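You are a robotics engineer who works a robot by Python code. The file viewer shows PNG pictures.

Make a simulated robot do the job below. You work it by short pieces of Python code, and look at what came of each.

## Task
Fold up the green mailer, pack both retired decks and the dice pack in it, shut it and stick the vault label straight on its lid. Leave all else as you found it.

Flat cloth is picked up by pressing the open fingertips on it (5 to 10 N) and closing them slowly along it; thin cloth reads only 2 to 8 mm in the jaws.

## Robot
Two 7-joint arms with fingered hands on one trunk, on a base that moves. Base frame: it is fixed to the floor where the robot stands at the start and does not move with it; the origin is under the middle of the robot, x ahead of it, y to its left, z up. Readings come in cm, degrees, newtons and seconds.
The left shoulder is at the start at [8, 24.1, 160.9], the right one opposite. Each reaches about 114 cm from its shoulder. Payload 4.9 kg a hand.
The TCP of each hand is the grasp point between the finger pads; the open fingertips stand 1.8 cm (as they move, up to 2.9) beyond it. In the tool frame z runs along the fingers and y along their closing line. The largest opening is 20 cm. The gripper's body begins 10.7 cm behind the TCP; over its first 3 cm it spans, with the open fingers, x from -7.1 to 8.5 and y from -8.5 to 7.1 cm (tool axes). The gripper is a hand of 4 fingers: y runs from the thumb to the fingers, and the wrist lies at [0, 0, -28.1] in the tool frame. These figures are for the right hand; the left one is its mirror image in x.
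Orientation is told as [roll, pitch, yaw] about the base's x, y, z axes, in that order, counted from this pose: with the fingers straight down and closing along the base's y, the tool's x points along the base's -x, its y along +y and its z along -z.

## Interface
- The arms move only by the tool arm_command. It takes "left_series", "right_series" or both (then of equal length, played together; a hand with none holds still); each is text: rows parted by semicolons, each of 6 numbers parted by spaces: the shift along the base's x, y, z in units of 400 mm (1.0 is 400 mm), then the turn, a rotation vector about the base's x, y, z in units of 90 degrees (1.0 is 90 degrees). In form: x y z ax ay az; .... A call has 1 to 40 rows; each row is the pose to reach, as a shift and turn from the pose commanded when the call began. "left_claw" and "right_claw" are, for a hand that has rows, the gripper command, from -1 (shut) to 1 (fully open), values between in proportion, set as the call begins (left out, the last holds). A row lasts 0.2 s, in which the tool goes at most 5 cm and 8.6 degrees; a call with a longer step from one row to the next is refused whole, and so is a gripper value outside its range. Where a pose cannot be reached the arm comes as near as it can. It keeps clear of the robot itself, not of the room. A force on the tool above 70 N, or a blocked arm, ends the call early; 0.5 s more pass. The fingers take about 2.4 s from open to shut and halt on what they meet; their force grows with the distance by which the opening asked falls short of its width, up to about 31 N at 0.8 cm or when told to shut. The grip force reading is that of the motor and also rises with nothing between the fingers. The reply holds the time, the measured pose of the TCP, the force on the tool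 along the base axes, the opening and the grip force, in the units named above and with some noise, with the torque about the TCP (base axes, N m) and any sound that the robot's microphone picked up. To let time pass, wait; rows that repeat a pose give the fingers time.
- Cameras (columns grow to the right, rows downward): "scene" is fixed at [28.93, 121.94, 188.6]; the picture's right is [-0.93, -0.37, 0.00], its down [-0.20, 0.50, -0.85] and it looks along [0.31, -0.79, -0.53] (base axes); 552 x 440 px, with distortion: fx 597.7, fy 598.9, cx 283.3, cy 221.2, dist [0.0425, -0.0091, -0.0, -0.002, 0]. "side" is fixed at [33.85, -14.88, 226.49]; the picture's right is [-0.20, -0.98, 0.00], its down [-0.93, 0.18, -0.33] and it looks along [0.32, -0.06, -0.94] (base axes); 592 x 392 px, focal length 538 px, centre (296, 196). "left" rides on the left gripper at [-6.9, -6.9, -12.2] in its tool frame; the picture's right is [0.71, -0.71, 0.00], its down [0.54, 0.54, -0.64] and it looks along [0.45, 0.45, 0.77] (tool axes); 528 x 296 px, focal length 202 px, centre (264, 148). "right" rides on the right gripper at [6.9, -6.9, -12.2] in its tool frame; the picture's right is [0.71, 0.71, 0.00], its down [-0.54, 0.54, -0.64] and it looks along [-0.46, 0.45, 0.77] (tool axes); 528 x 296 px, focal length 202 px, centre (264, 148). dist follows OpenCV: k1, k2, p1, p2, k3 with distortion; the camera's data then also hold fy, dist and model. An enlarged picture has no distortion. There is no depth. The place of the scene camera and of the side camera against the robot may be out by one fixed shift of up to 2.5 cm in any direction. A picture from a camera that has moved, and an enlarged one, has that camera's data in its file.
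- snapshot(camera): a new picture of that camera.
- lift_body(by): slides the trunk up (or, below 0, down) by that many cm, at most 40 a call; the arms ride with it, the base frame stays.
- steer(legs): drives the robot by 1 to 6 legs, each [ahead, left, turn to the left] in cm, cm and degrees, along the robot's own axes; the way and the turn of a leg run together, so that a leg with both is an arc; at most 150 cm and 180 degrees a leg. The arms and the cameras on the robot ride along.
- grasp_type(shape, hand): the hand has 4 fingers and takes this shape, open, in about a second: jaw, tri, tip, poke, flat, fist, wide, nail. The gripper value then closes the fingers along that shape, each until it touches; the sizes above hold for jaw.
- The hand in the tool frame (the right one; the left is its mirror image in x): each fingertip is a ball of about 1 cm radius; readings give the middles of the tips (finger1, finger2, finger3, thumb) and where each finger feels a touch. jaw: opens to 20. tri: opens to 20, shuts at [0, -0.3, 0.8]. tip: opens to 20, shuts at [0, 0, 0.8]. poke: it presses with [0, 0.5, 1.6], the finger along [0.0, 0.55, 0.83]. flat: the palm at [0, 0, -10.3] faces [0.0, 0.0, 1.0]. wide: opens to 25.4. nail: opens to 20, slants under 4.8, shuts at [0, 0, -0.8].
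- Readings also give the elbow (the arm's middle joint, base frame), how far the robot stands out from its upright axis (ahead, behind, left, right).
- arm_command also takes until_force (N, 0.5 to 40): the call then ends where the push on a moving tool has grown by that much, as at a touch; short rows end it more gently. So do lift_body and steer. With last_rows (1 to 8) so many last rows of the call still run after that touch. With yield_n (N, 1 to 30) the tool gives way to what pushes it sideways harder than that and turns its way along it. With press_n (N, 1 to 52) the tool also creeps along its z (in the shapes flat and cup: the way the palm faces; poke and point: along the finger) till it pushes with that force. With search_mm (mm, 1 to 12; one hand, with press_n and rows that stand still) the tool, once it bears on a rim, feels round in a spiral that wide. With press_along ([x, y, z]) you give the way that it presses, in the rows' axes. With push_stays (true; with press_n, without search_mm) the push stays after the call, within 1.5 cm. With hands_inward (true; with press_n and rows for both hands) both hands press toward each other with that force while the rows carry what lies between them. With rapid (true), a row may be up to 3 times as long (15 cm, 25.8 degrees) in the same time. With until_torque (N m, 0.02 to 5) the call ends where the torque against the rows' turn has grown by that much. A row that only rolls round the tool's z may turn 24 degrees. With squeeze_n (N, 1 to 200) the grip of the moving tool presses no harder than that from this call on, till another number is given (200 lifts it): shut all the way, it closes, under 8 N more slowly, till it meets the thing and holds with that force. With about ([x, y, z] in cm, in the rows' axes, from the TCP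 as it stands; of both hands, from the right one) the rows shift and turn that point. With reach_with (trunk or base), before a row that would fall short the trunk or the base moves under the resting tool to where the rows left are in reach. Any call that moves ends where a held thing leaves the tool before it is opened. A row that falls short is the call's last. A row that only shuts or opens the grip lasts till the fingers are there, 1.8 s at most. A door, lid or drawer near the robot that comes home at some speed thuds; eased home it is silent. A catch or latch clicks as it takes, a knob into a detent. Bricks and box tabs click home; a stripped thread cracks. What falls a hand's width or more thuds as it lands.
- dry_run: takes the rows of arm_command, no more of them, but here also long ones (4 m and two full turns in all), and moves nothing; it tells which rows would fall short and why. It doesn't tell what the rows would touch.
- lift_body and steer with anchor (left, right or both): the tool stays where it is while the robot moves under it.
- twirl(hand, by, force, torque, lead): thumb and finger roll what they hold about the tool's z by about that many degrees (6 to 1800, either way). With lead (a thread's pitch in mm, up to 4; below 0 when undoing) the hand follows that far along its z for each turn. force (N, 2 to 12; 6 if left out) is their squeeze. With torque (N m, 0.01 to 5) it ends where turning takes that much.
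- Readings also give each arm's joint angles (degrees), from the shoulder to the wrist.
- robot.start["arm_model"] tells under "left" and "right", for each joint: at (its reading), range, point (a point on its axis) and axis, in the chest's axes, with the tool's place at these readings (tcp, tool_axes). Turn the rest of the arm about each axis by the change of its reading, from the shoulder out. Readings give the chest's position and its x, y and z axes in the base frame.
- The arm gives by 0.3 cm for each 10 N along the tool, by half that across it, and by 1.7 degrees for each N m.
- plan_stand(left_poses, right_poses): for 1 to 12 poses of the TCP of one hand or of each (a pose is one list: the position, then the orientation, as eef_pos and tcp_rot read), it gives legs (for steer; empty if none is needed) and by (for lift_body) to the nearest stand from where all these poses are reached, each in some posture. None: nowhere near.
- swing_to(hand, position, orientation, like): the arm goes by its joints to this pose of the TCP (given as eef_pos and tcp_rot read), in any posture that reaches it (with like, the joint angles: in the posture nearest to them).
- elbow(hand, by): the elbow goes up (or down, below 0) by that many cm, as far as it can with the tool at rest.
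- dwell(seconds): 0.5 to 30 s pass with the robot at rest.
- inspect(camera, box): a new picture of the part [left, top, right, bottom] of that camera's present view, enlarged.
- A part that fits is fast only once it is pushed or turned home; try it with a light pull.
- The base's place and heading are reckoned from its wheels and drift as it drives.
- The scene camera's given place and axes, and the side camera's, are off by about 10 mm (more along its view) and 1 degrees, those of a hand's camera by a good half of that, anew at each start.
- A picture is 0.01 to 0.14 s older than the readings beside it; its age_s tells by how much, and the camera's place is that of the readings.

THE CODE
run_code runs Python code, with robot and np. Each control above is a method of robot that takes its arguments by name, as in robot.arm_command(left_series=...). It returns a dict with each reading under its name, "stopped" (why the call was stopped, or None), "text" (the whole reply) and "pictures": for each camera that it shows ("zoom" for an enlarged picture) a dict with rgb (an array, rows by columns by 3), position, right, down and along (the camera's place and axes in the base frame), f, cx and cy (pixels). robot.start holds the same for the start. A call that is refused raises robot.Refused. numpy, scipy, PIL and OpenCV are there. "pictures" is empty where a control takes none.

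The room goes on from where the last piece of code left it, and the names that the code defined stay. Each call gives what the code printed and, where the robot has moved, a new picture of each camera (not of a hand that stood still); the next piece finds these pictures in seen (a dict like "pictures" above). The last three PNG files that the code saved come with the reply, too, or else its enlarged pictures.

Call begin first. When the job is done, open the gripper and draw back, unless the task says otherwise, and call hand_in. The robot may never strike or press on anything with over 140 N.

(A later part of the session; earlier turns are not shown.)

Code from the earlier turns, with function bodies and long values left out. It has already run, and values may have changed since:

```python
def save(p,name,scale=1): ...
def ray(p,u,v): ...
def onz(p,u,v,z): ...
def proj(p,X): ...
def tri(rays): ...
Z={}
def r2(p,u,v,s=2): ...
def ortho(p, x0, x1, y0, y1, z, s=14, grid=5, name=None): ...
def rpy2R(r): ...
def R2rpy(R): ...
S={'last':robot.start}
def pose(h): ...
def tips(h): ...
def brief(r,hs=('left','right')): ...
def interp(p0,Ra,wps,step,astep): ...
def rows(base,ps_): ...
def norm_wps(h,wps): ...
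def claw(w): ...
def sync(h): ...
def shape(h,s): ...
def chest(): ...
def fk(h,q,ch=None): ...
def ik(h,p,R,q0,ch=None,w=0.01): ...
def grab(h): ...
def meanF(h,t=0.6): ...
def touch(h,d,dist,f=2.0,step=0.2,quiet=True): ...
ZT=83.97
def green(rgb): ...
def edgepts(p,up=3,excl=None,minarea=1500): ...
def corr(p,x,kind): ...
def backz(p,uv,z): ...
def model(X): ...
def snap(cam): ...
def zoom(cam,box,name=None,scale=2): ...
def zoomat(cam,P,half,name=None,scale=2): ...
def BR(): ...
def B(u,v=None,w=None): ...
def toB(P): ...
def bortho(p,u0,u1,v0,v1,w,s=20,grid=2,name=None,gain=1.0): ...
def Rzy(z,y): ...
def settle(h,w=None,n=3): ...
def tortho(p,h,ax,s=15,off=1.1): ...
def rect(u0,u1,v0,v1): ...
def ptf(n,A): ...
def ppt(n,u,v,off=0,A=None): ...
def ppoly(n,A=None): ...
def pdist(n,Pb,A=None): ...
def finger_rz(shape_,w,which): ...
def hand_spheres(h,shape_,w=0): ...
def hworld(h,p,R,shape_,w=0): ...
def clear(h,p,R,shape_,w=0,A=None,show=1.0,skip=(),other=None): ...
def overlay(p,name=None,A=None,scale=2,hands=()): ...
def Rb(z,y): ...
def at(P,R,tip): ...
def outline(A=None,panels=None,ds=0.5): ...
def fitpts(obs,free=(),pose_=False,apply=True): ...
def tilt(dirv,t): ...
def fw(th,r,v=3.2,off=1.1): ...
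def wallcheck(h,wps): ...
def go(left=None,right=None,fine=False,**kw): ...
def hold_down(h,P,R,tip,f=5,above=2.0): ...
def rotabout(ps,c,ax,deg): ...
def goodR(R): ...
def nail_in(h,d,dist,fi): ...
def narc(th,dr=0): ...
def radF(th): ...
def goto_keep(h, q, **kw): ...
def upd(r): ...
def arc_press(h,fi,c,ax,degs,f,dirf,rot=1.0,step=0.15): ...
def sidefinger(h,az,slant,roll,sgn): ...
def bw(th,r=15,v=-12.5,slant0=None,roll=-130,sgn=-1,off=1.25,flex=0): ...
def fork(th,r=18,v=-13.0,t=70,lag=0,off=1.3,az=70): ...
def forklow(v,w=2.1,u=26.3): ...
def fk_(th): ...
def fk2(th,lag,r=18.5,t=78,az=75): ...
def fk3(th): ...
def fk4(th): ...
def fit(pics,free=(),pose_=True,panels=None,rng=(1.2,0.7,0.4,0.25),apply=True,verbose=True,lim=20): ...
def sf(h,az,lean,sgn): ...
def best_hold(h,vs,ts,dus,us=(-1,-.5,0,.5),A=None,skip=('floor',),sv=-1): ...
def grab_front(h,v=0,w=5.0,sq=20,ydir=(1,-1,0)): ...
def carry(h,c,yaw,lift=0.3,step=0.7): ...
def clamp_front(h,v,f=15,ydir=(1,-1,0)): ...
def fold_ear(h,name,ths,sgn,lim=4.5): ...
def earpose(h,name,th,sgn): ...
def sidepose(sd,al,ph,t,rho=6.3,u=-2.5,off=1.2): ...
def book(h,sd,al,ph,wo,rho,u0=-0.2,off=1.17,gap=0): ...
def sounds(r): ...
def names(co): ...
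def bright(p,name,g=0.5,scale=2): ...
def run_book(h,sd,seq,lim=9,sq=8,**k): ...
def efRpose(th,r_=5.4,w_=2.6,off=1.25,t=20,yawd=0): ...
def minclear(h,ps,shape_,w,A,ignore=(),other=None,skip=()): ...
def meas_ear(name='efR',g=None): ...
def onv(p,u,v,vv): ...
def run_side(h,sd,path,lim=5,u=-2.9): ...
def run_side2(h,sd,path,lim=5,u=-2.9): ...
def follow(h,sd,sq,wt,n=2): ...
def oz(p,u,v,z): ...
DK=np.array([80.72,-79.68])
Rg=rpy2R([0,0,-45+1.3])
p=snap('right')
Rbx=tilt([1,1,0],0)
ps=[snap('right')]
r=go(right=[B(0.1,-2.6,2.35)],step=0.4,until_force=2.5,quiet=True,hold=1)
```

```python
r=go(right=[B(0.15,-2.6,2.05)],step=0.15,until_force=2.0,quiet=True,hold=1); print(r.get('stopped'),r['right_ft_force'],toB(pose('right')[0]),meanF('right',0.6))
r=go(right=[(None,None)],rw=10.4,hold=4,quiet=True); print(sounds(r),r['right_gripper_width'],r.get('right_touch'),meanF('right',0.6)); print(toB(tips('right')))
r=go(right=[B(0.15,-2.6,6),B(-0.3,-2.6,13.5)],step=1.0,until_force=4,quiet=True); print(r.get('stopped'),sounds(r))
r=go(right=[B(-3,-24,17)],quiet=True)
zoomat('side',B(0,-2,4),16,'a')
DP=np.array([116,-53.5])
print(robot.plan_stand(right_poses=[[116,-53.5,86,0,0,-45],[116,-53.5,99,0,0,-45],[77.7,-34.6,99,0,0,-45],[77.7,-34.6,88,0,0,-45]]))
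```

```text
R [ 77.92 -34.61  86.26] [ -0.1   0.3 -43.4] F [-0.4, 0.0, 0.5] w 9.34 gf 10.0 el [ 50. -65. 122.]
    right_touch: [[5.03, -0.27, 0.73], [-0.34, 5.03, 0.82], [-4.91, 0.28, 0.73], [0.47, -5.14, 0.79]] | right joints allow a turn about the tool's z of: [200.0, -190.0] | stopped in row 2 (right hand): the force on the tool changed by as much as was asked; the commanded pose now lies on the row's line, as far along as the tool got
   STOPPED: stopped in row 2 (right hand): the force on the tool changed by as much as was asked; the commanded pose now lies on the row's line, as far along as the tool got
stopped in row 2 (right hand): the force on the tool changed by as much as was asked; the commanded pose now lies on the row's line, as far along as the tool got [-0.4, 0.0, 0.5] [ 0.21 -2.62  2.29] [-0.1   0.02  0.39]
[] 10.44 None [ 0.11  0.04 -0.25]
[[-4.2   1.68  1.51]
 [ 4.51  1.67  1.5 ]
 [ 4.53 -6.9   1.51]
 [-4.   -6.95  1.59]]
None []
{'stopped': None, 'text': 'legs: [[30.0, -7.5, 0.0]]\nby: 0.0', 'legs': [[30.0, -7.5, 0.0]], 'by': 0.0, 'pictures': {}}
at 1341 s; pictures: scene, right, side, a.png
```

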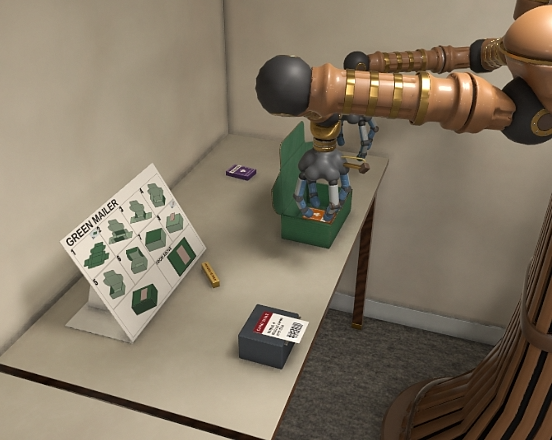

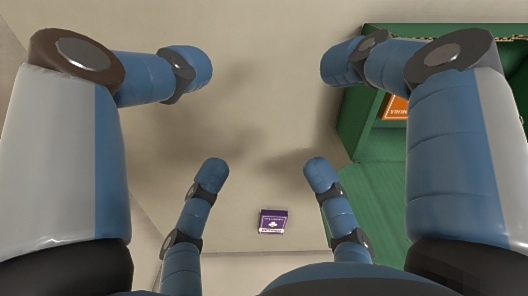

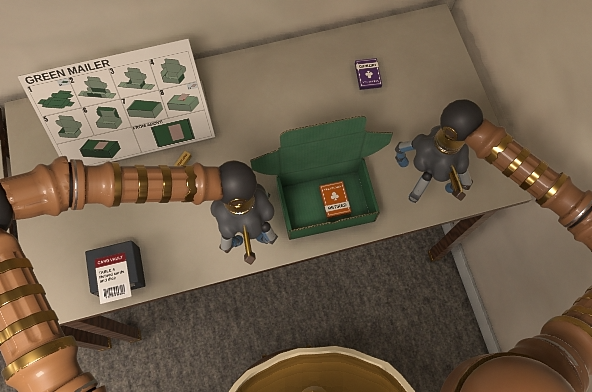

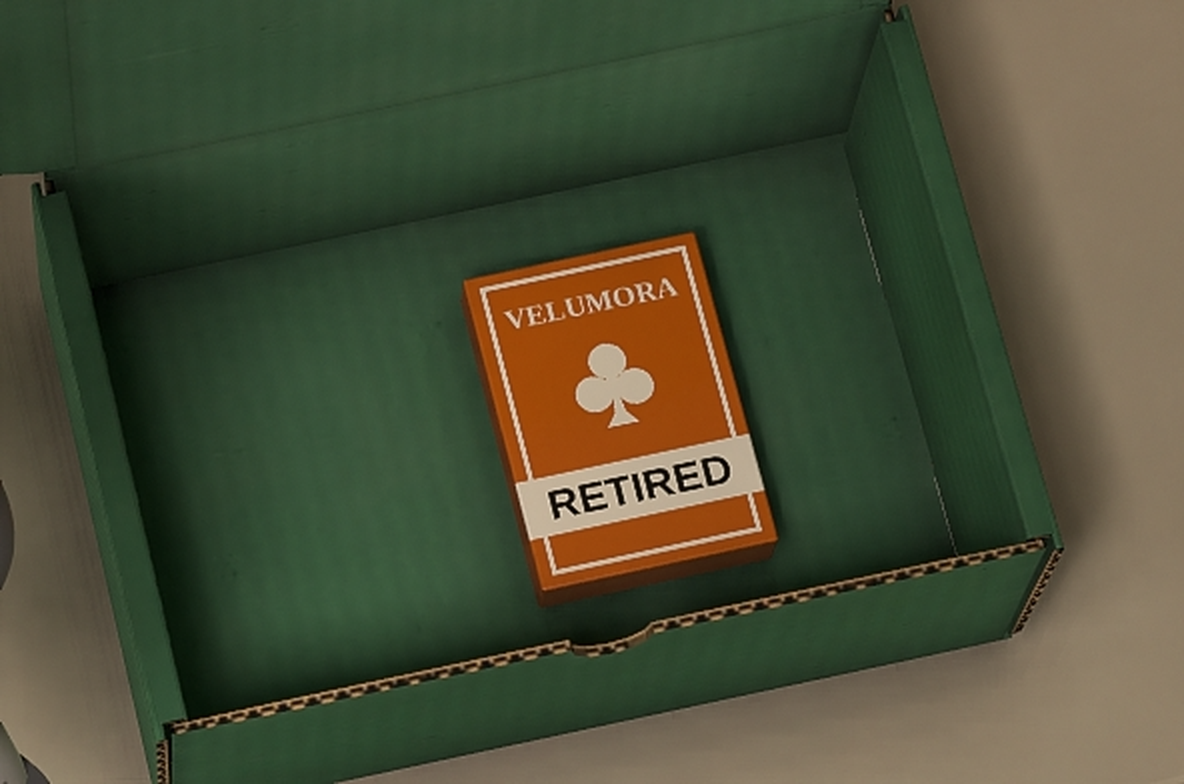

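```python
r=go(left=[(np.array([80,4,104.]),rpy2R([0,0,-135]))],quiet=True,lw=9); settle('left',9); print(S['last']['left_elbow'])
zoomat('left',[96,7,ZT+1],10,'a'); zoomat('scene',[96,7,ZT+1],9,'b'); zoomat('side',[96,7,ZT+1],9,'c')
```

```text
[60.26, 35.94, 151.27]
at 1343 s; pictures: scene, left, side, a.png, b.png, c.png
```

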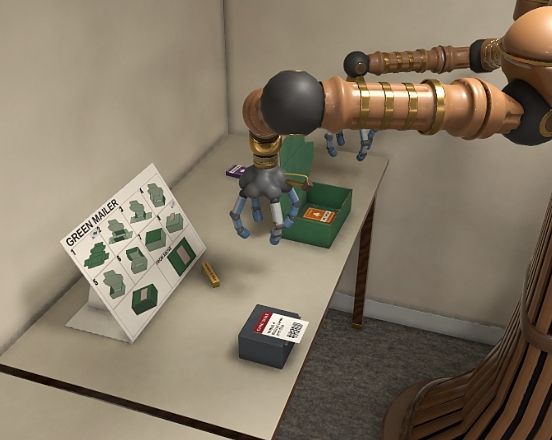

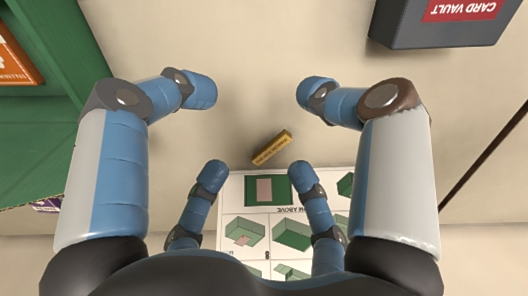

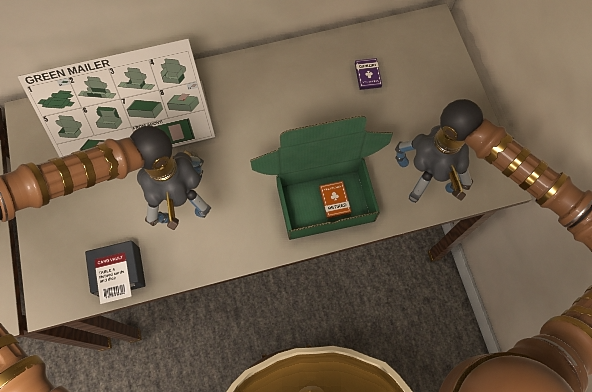

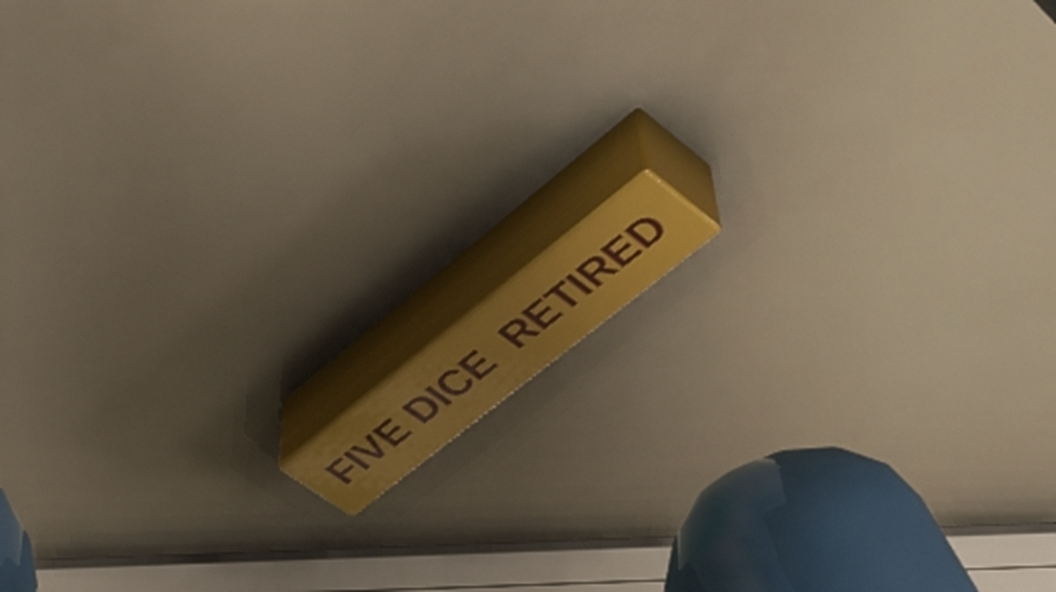

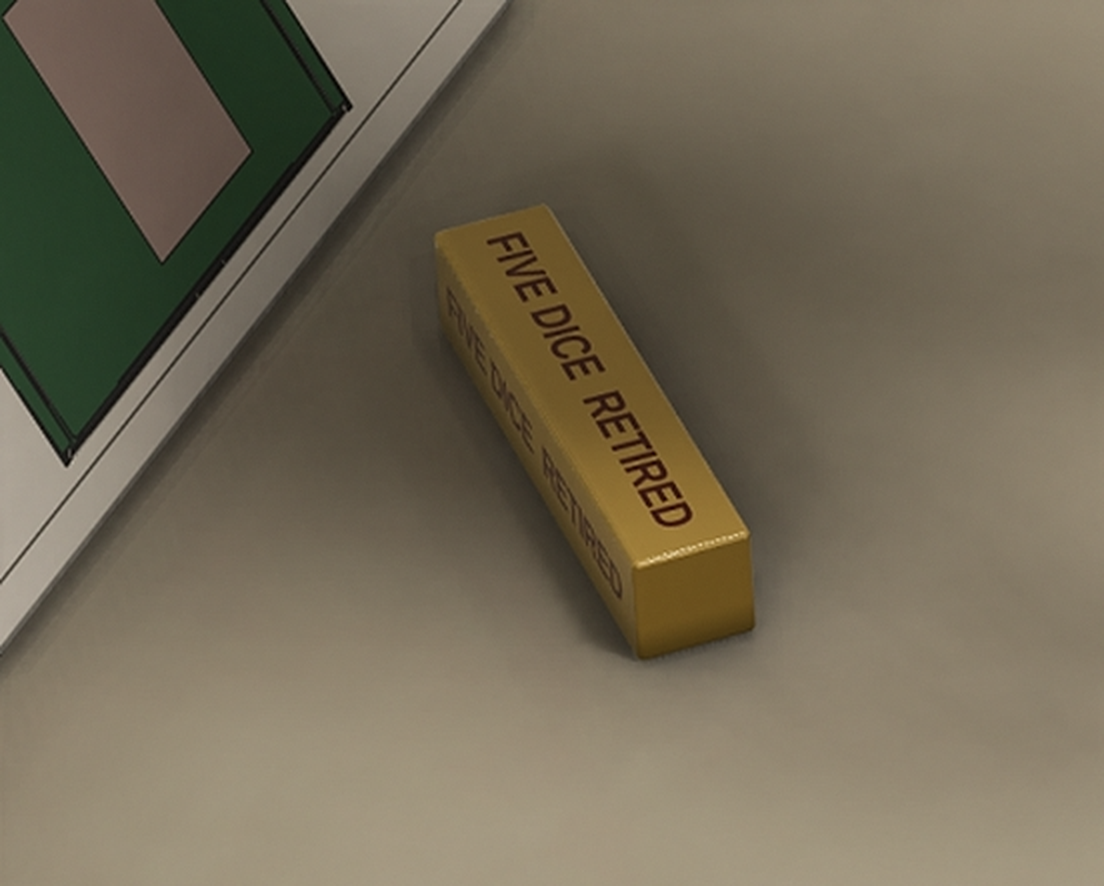

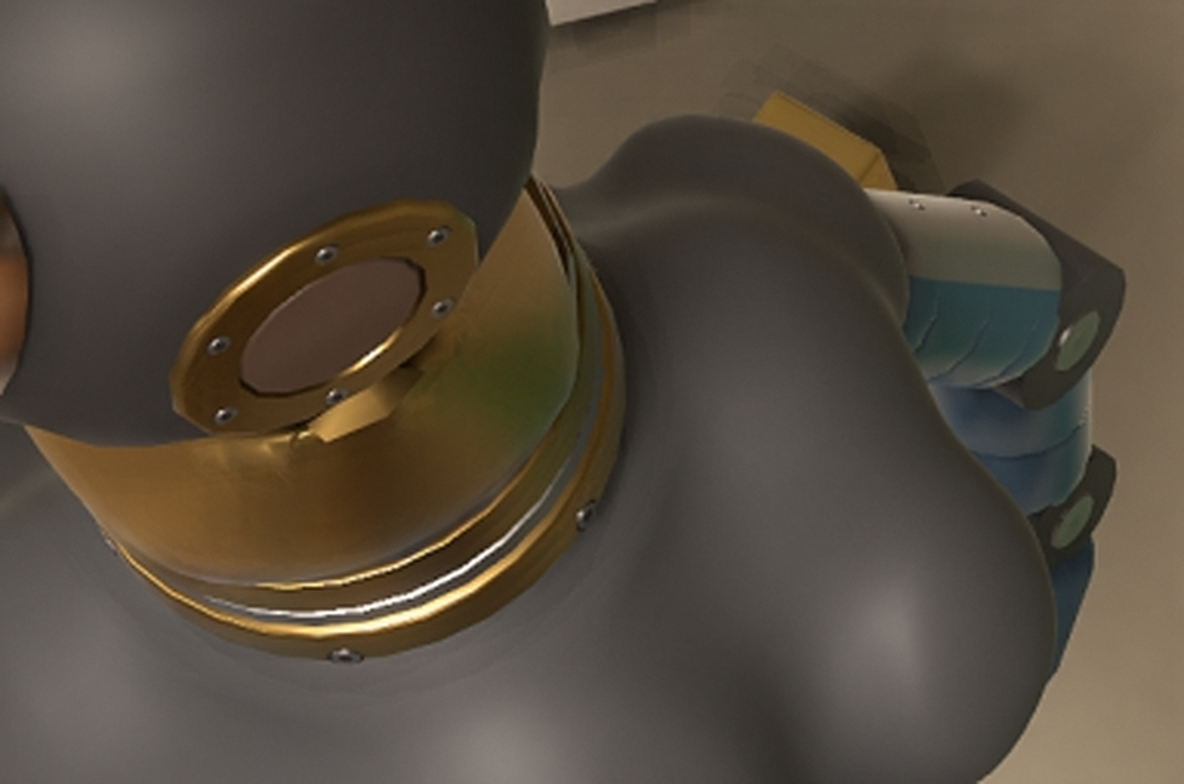

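```python
C4=[tri([r2(Z['a'],*a),r2(Z['b'],*b)]) for a,b in [((648,169),(749,531)),((720,231),(637,566)),((354,516),(435,234)),((279,467),(546,204))]]
for c_ in C4: print(c_)
C4=np.array([c_[0] for c_ in C4]); DC=C4.mean(0); ax=(C4[2]+C4[3]-C4[0]-C4[1])/2; dyaw=np.degrees(np.arctan2(ax[1],ax[0])); print(DC,np.linalg.norm(ax),dyaw,np.linalg.norm(C4[0]-C4[1]))
print('card bottom',oz(Z['a'],50,568,ZT),oz(Z['a'],1040,534,ZT),oz(Z['b'],510,5,ZT),oz(Z['b'],5,650,ZT))
pc=zoom('side',[120,90,230,163],'c')
pl=zoom('left',[200,160,330,233],'d')
```

```text
(array([91.83,  8.7 , 86.02]), [0.13704305785895746, 0.1370430578589002])
(array([93.13, 10.09, 85.98]), [0.19608368290732872, 0.19608368290736347])
(array([100.32,   3.57,  86.05]), [0.20696417900543843, 0.20696417900544])
(array([99.02,  2.12, 86.03]), [0.18768522069296784, 0.18768522069297217])
[96.07  6.12 86.02] 9.724914493722256 -42.34115156181484 1.9152531827811754
card bottom [104.4   -3.13  83.97] [103.12  18.18  83.97] [103.62  -5.09  83.97] [102.43  13.85  83.97]
at 1343 s; pictures: c.png, d.png
```

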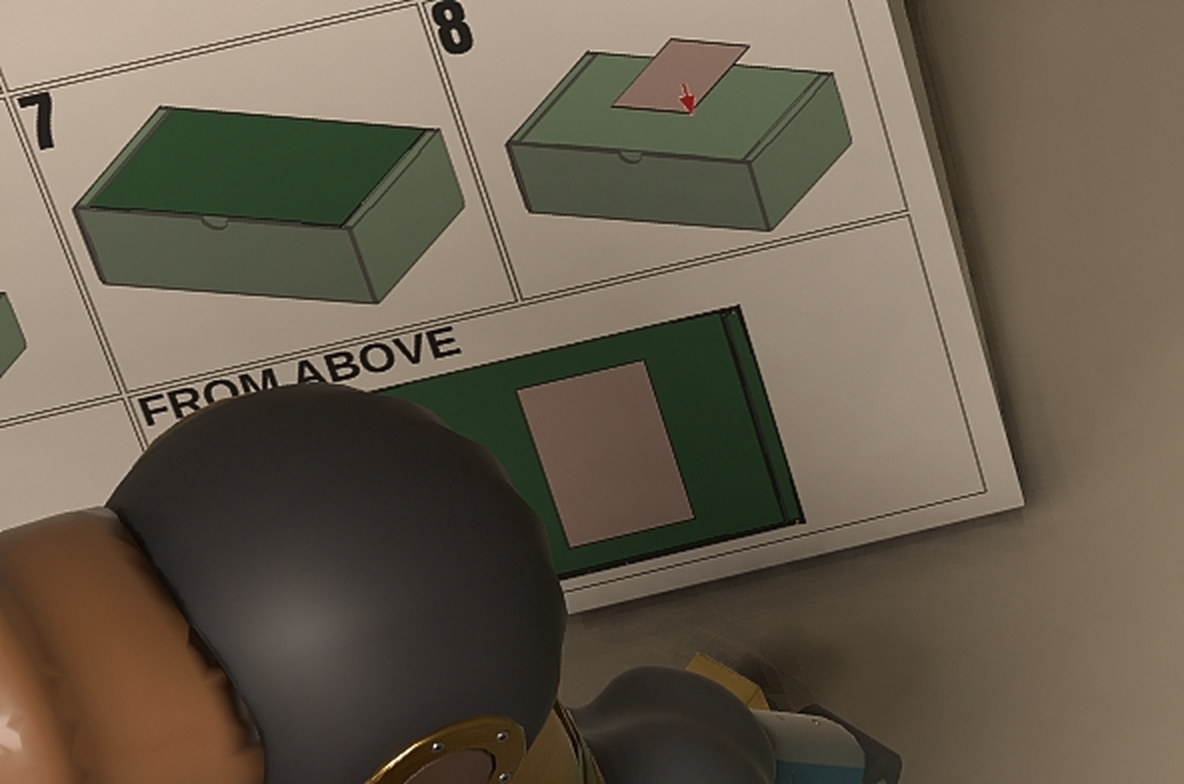

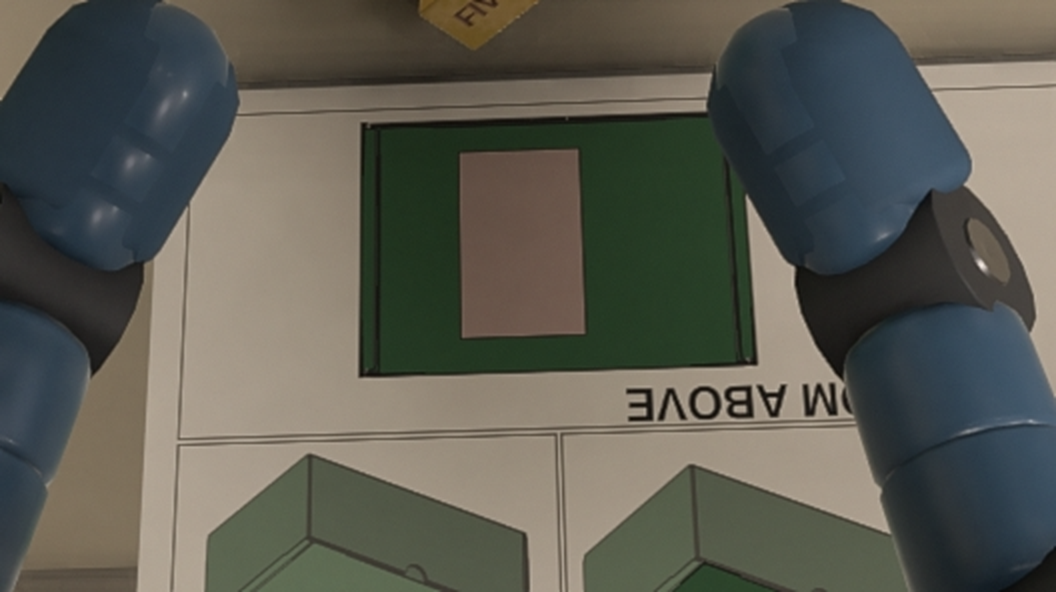

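```python
axn=ax/np.linalg.norm(ax); G=DC[:2]-0.5*axn[:2]; Rg=rpy2R([0,0,-135+dyaw])
r=go(left=[(np.r_[G-[3,0],99],Rg),(np.r_[G,91.5],Rg)],lw=5.5,quiet=True,fine=True,until_force=5); assert not r.get('stopped'); print(r['left_elbow'],r['left_gripper_width'])
p=snap('left'); ortho(p,88,104,-2,14,ZT+2.05,s=40,grid=2,name='b'); print(tips('left'))
```

```text
[64.72, 27.47, 139.02] 5.41
[[92.12  6.36 90.58]
 [95.85  2.79 90.61]
 [99.43  6.76 90.62]
 [95.55 10.15 90.66]]
at 1354 s; pictures: scene, left, side, b.png
```

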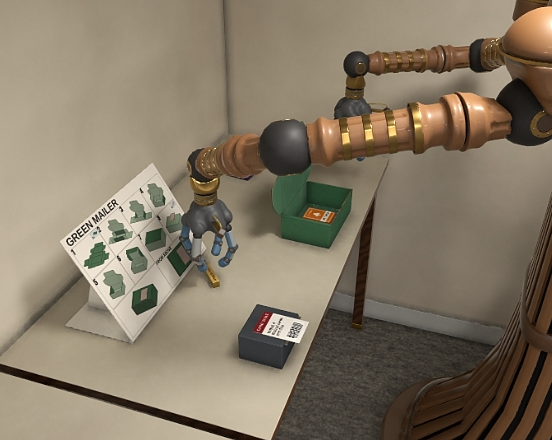

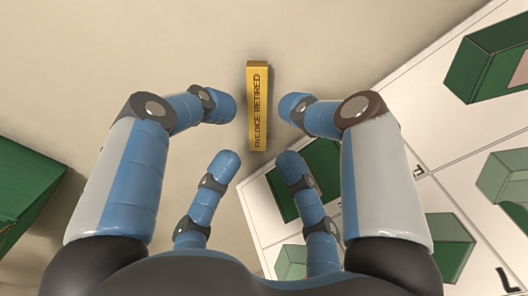

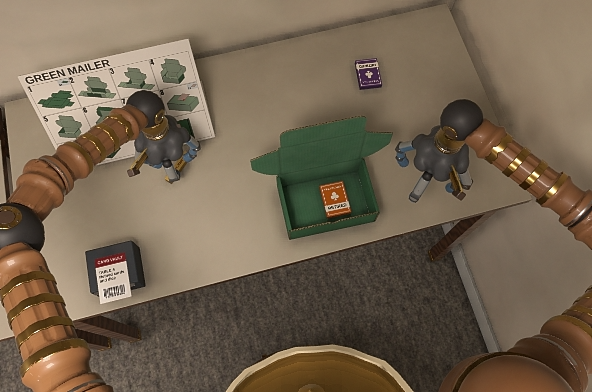

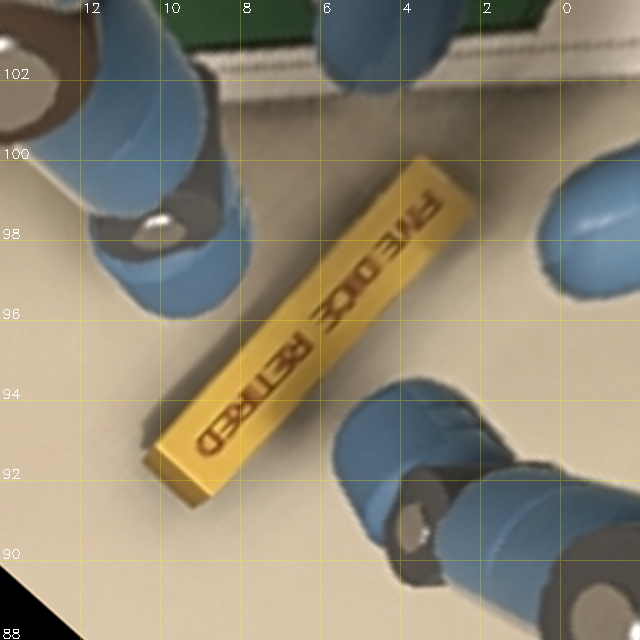

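```python
G=G+[-0.15,-0.05]
r=go(left=[(np.r_[G,ZT+2.1],Rg)],step=0.7,until_force=3,quiet=True,fine=True); print(r.get('stopped'),r['left_ft_force'],r.get('left_touch')); assert not r.get('stopped')
r=go(left=[(None,None)],lw=0,squeeze_n=8,hold=5,quiet=True); r=settle('left',0); print(r['left_gripper_width'],r['left_finger_force'],r.get('left_touch'),r['left_ft_force']); print(tips('left'))
r=go(left=[np.r_[G,ZT+5],np.r_[G+[-4,0],ZT+14]],step=1.2,quiet=True,hold=2); print(sounds(r),meanF('left',1.0))
Rbl=tilt([1,-1,0],0)
r=go(left=[(B(-2,30,15),Rbl),B(-1,4.6,15)],step=2.2,quiet=True,until_force=6); print(sounds(r)); assert not r.get('stopped')
print(clear('left',B(0,4.6,2.3),Rbl,'jaw',4.5,skip=('floor','efR','ebR','efL','ebL','sideR','sideL')))
p=snap('left'); overlay(p,'a',hands=['left'])
```

```text
None [-0.1, -0.3, -0.5] None
3.21 8.2 [[-1.82, -0.34, 0.74], [0.3, 1.63, 0.75], [1.77, 0.4, 0.65], [-0.52, -1.92, 0.63]] [0.3, 1.1, 0.5]
[[93.13  6.08 85.27]
 [95.34  3.99 85.35]
 [97.72  6.41 85.31]
 [95.32  8.58 85.39]]
[] [ 0.07 -0.2  -0.28]
[]
[(0.1, 'inL', 'f2.1'), (0.1, 'inL', 'f3.1'), (0.3, 'spL', 'f2.0'), (0.3, 'spL', 'f3.0'), (0.4, 'table', 'f0.tip'), (1.0, 'lid', 'palm')]
at 1382 s; pictures: scene, left, side, a.png
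```

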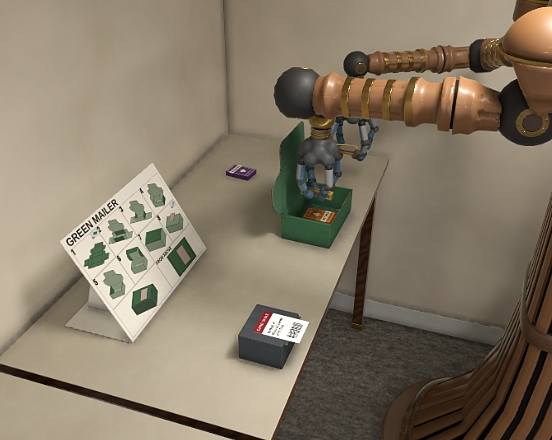

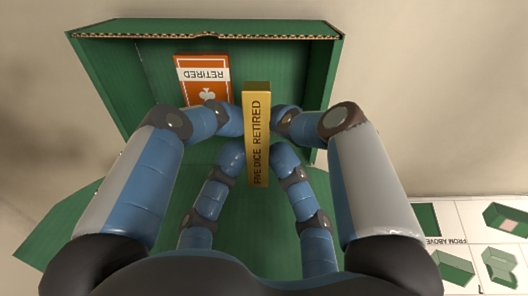

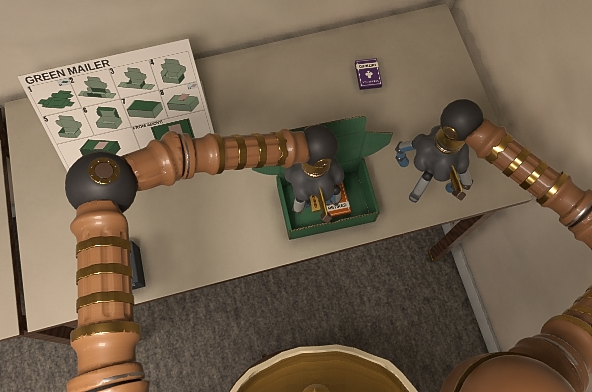

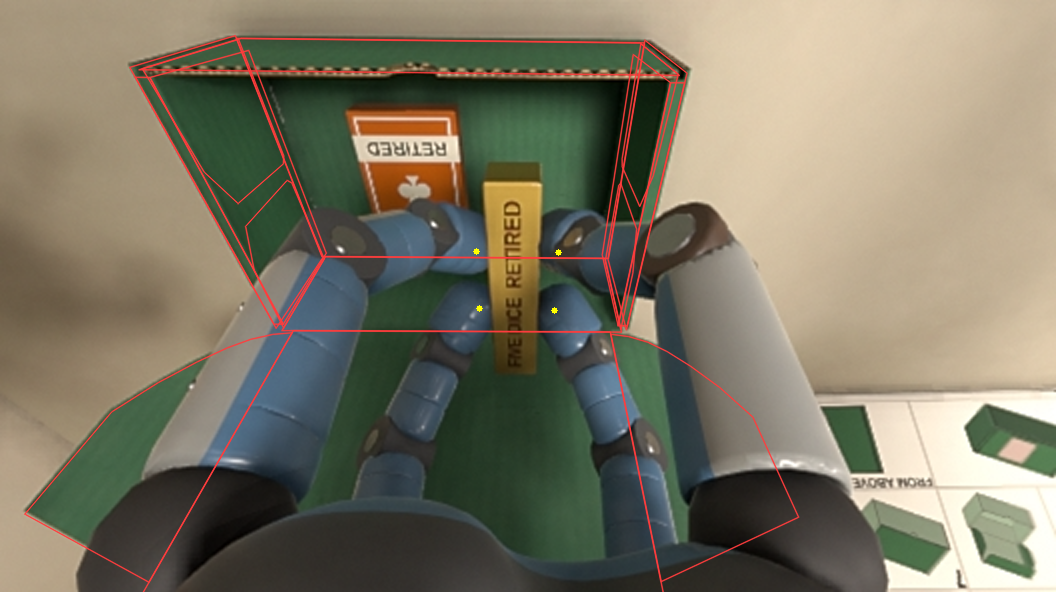

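```python
r=go(left=[B(0,4.3,12),B(0,4.3,4)],step=1.0,until_force=3,quiet=True,fine=True); print(r.get('stopped'),r['left_ft_force']); assert not r.get('stopped')
r=go(left=[B(0,4.3,2.7),B(0,4.3,2.2)],step=0.2,until_force=2.0,quiet=True,hold=1); print(r['left_ft_force'],toB(pose('left')[0]),meanF('left',0.6))
r=go(left=[(None,None)],lw=4.3,hold=4,quiet=True); print(sounds(r),r['left_gripper_width'],r.get('left_touch')); print(toB(tips('left')))
r=go(left=[B(0,4.3,6),B(-0.5,4.3,14)],step=1.0,until_force=4,quiet=True); print(r.get('stopped'),sounds(r))
r=go(left=[B(-6,10,18),(np.array([62,2,110.]),rpy2R([0,0,-135]))],quiet=True); print(r['left_elbow'])
zoomat('side',B(0,-2,4),16,'a')
# reach test for the purple deck
cp,cR=chest()
for dx in (12,15,18):
  for dz in (0,-6):
    q=S['last']['right_joint angles']
    out=[]
    for P_ in ([95,-58,98],[116,-53.5,93],[116,-53.5,86]):
        q,e,el=ik('right',np.array(P_,float),rpy2R([0,0,-45]),q,ch=(cp+[dx,0,dz],cR)); out.append((round(e,2),round(q[3]),el.round(0).tolist()))
    print(dx,dz,out)
```

```text
None [0.2, 0.6, -0.8]
[0.0, 0.3, -1.1] [-0.07  4.21  2.24] [ 0.12  0.34 -0.29]
[] 4.2 [[-4.76, 0.54, 0.18], [-0.67, 4.7, 0.12], None, None]
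[[-2.    2.13  1.58]
 [ 1.76  2.17  1.41]
 [ 1.82  6.23  1.55]
 [-2.09  6.24  1.59]]
None []
[56.69, 39.28, 156.48]
12 0 [(np.float64(0.01), 92, [57.0, -74.0, 130.0]), (np.float64(0.11), 29, [76.0, -52.0, 132.0]), (np.float64(1.04), 12, [77.0, -46.0, 130.0])]
12 -6 [(np.float64(0.01), 95, [57.0, -75.0, 127.0]), (np.float64(0.06), 39, [75.0, -56.0, 129.0]), (np.float64(0.03), 25, [76.0, -51.0, 126.0])]
15 0 [(np.float64(0.0), 97, [57.0, -75.0, 130.0]), (np.float64(0.05), 45, [76.0, -58.0, 131.0]), (np.float64(0.02), 32, [77.0, -53.0, 128.0])]
15 -6 [(np.float64(0.0), 101, [58.0, -76.0, 127.0]), (np.float64(0.04), 52, [76.0, -60.0, 128.0]), (np.float64(0.01), 43, [76.0, -57.0, 125.0])]
18 0 [(np.float64(0.0), 102, [58.0, -76.0, 129.0]), (np.float64(0.03), 56, [76.0, -62.0, 130.0]), (np.float64(0.01), 46, [77.0, -58.0, 127.0])]
18 -6 [(np.float64(0.0), 106, [58.0, -77.0, 126.0]), (np.float64(0.03), 61, [76.0, -64.0, 127.0]), (np.float64(0.0), 55, [76.0, -61.0, 124.0])]
at 1403 s; pictures: scene, left, side, a.png
```

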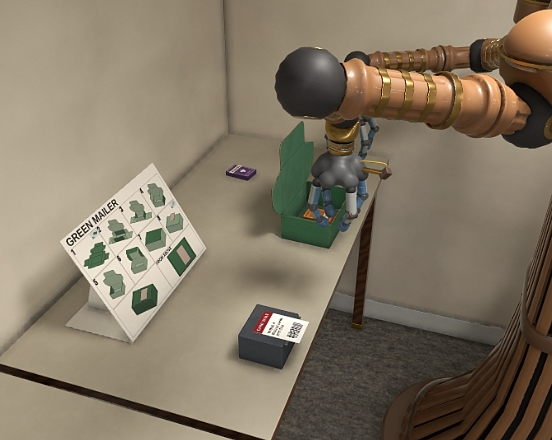

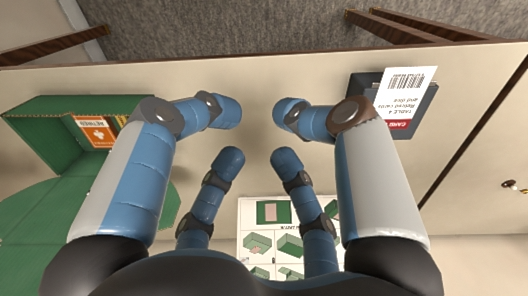

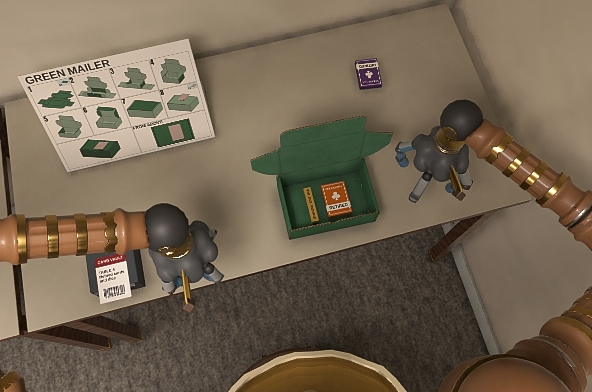

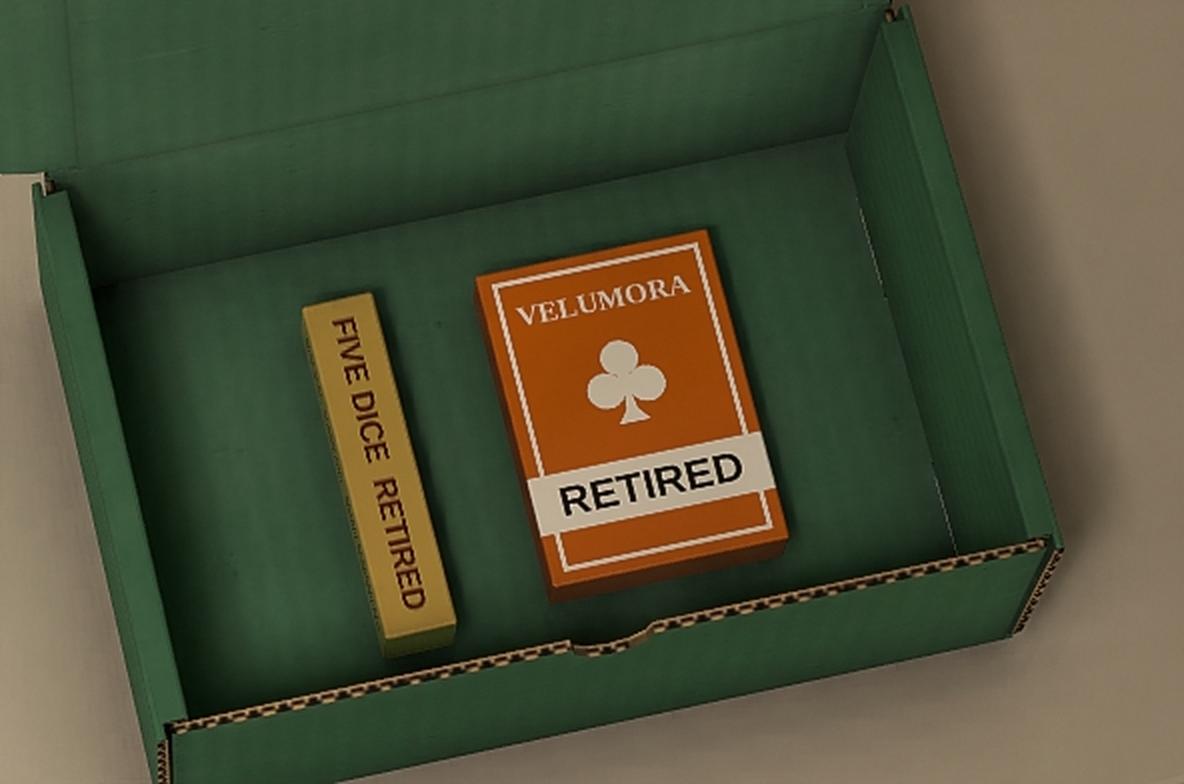

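```python
r=go(right=[(np.array([78,-62,101.]),rpy2R([0,0,-45]))],quiet=True,rw=12.5); print(r['right_elbow'])
print(S['last']['robot x, y, heading'])
r=upd(robot.steer(legs=[[17,0,0]])); print(sounds(r),r['robot x, y, heading'],r['stopped']); sync('left'); sync('right')
print(pose('right')[0],pose('left')[0])
zoomat('right',[116,-53.5,ZT+1.6],12,'a'); zoomat('scene',[116,-53.5,ZT+1.6],9,'b')
```

```text
[39.0, -77.46, 131.25]
[15.69, -13.85, 0.2]
[] [32.04, -13.85, -0.4] None
[ 94.65 -62.   101.02] [ 78.55   1.99 109.95]
at 1407 s; pictures: scene, right, left, side, a.png, b.png
```

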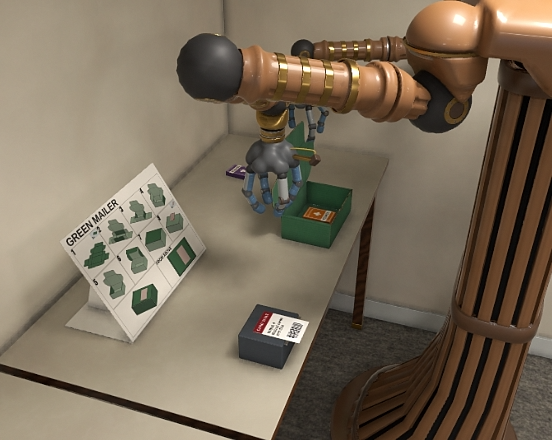

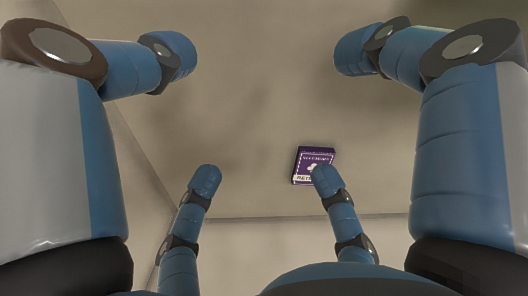

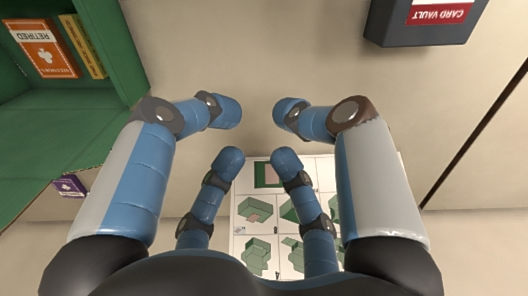

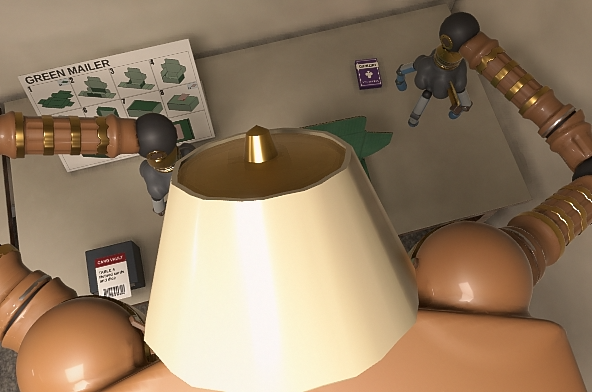

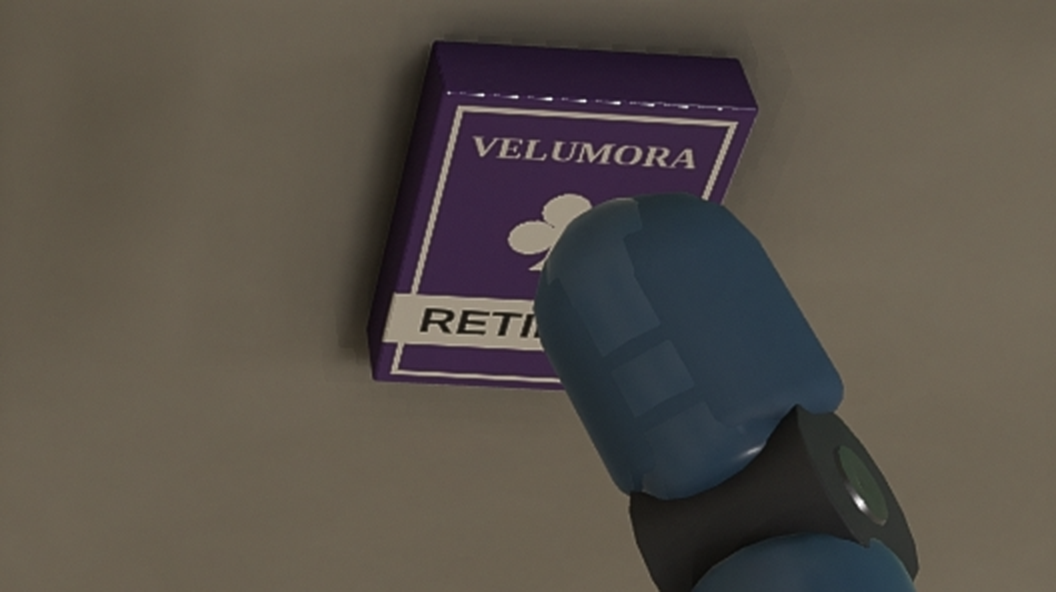

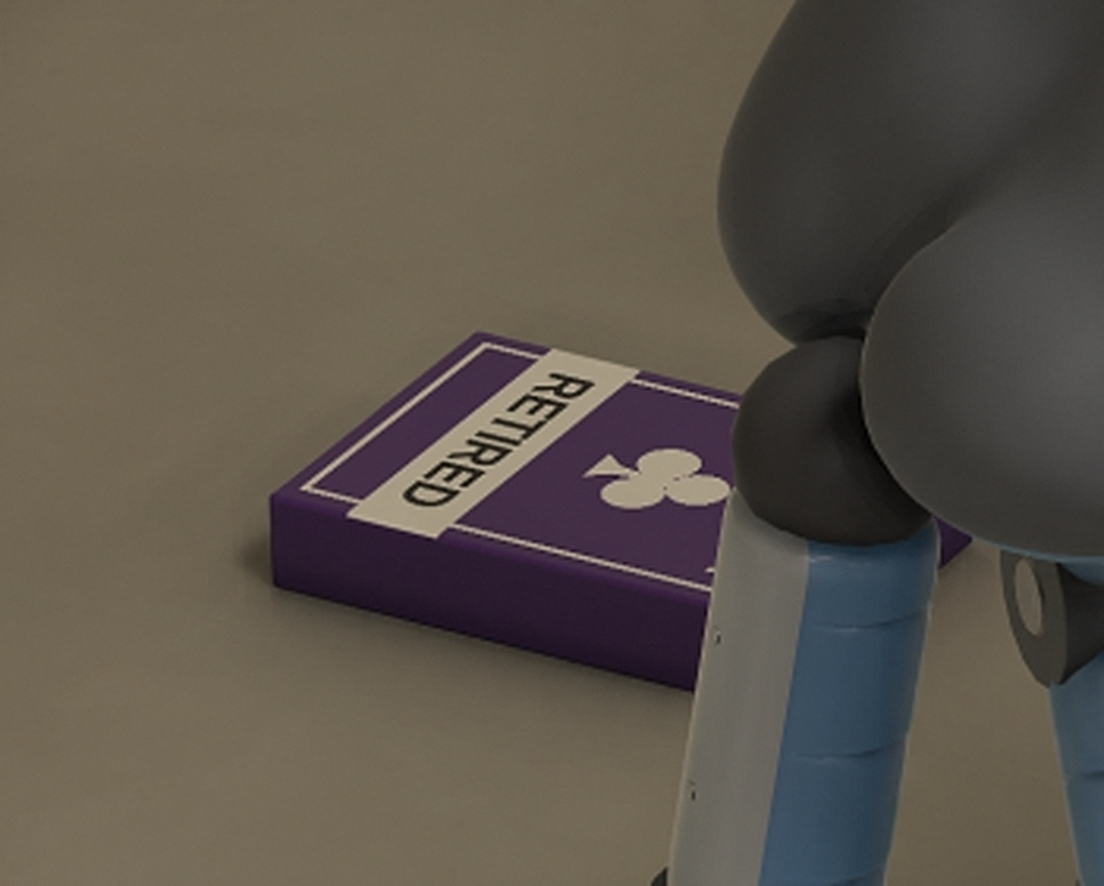

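```python
c1,c2,c3=[oz(Z['a'],u,v,ZT+1.7) for u,v in [(447,93),(757,110),(374,379)]]; print(c1,c2,c3,oz(Z['a'],434,42,ZT))
DP=((c2+c3)/2)[:2]; yw=np.degrees(np.arctan2(*(c3-c1)[1::-1])); print(DP,yw)
Rg=rpy2R([0,0,-45+yw])
r=go(right=[(np.r_[DP+[-4,-3],97],Rg),(np.r_[DP,93],Rg)],rw=12,quiet=True,fine=True,until_force=6); print(r['right_elbow'],r['right_joint angles'],sounds(r))
p=snap('right'); x0,y0=np.round(DP); ortho(p,x0-8,x0+8,y0-8,y0+8,ZT+1.7,s=40,grid=2,name='b'); print(tips('right'),x0,y0)
```

```text
[109.58 -56.2   85.67] [110.02 -49.75  85.67] [118.7  -56.92  85.67] [109.63 -56.25  83.97]
[114.36 -53.34] -4.5407764958017705
[73.84, -62.41, 129.21] [41.9, 67.8, -87.2, 59.1, 69.5, -80.5, -21.9] []
[[109.93 -47.97  92.05]
 [119.63 -48.81  92.14]
 [118.97 -58.64  92.07]
 [109.1  -57.76  92.06]] 114.0 -53.0
at 1418 s; pictures: scene, right, side, b.png
```

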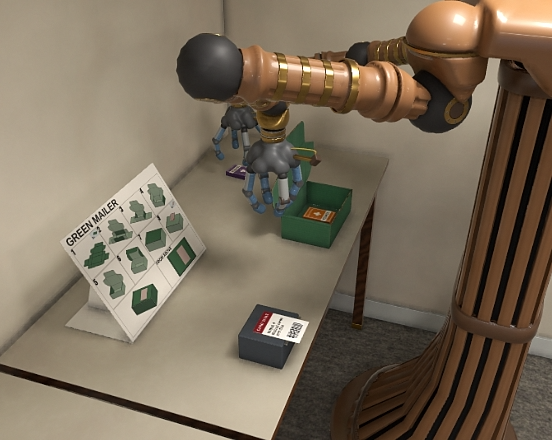

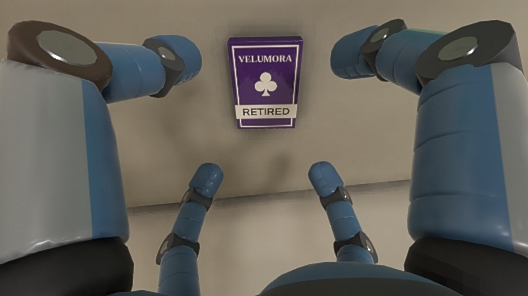

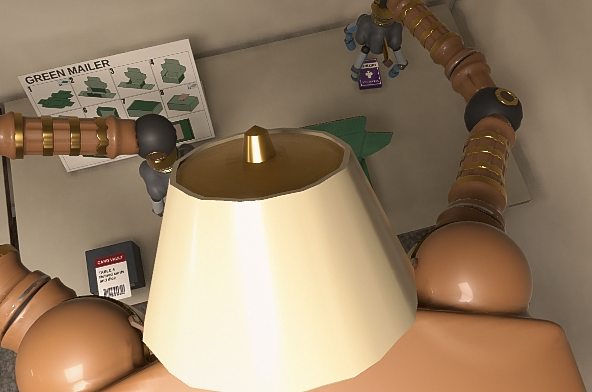

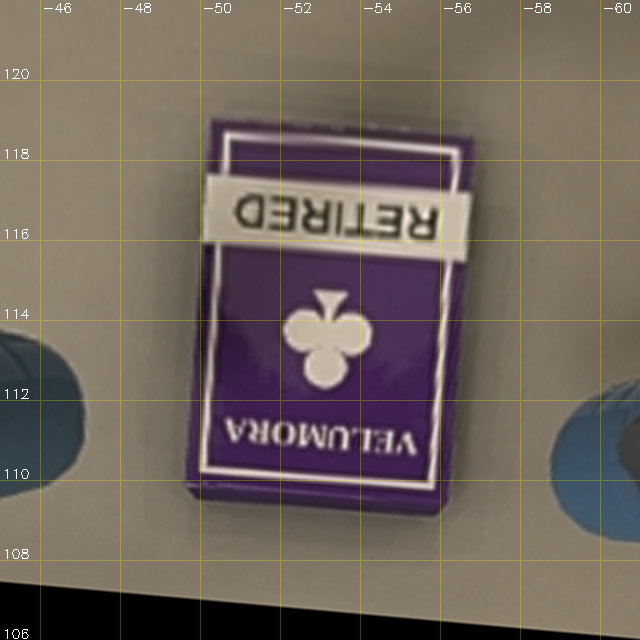

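```python
DP=np.array([114.25,-53.27]); Rg=rpy2R([0,0,-45-4.0])
r=go(right=[(np.r_[DP,88.5],Rg)],rw=12,quiet=True,fine=True); print(sounds(r))
r=go(right=[(np.r_[DP,ZT+2.1],Rg)],step=0.6,until_force=4,quiet=True,fine=True); print(r.get('stopped'),r['right_ft_force'],r['right_elbow'],sounds(r)); assert not r.get('stopped')
print(tips('right'))
r=go(right=[(None,None)],rw=0,squeeze_n=10,hold=5,quiet=True); r=settle('right',0); print(r['right_gripper_width'],r['right_finger_force'],r.get('right_touch'),r['right_ft_force']); print(tips('right'))
r=go(right=[np.r_[DP,ZT+5]],step=0.8,quiet=True,hold=2); F=meanF('right',1.0); print(sounds(r),F)
assert F[2]<-0.5
r=go(right=[np.r_[DP+[-3,-3],ZT+12],(np.array([96,-62,99.]),rpy2R([0,0,-45]))],step=2.0,quiet=True,until_force=8); print(r['right_elbow'],sounds(r))
```

```text
[]
None [0.0, -1.1, 0.2] [74.7, -59.28, 127.01] []
[[109.64 -48.    85.19]
 [119.35 -48.67  85.2 ]
 [118.87 -58.51  85.17]
 [108.99 -57.81  85.24]]
9.38 9.9 [[5.24, -0.41, 0.71], [-0.28, 4.83, 0.62], [-5.03, 0.27, 0.74], [0.5, -4.95, 0.82]] [-0.2, -0.2, 1.1]
[[110.47 -48.84  85.35]
 [118.14 -49.45  85.34]
 [117.66 -57.53  85.25]
 [110.05 -56.89  85.37]]
[] [ 0.05 -0.01 -1.05]
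[56.58, -76.46, 130.02] []
at 1438 s; pictures: scene, right, side
```

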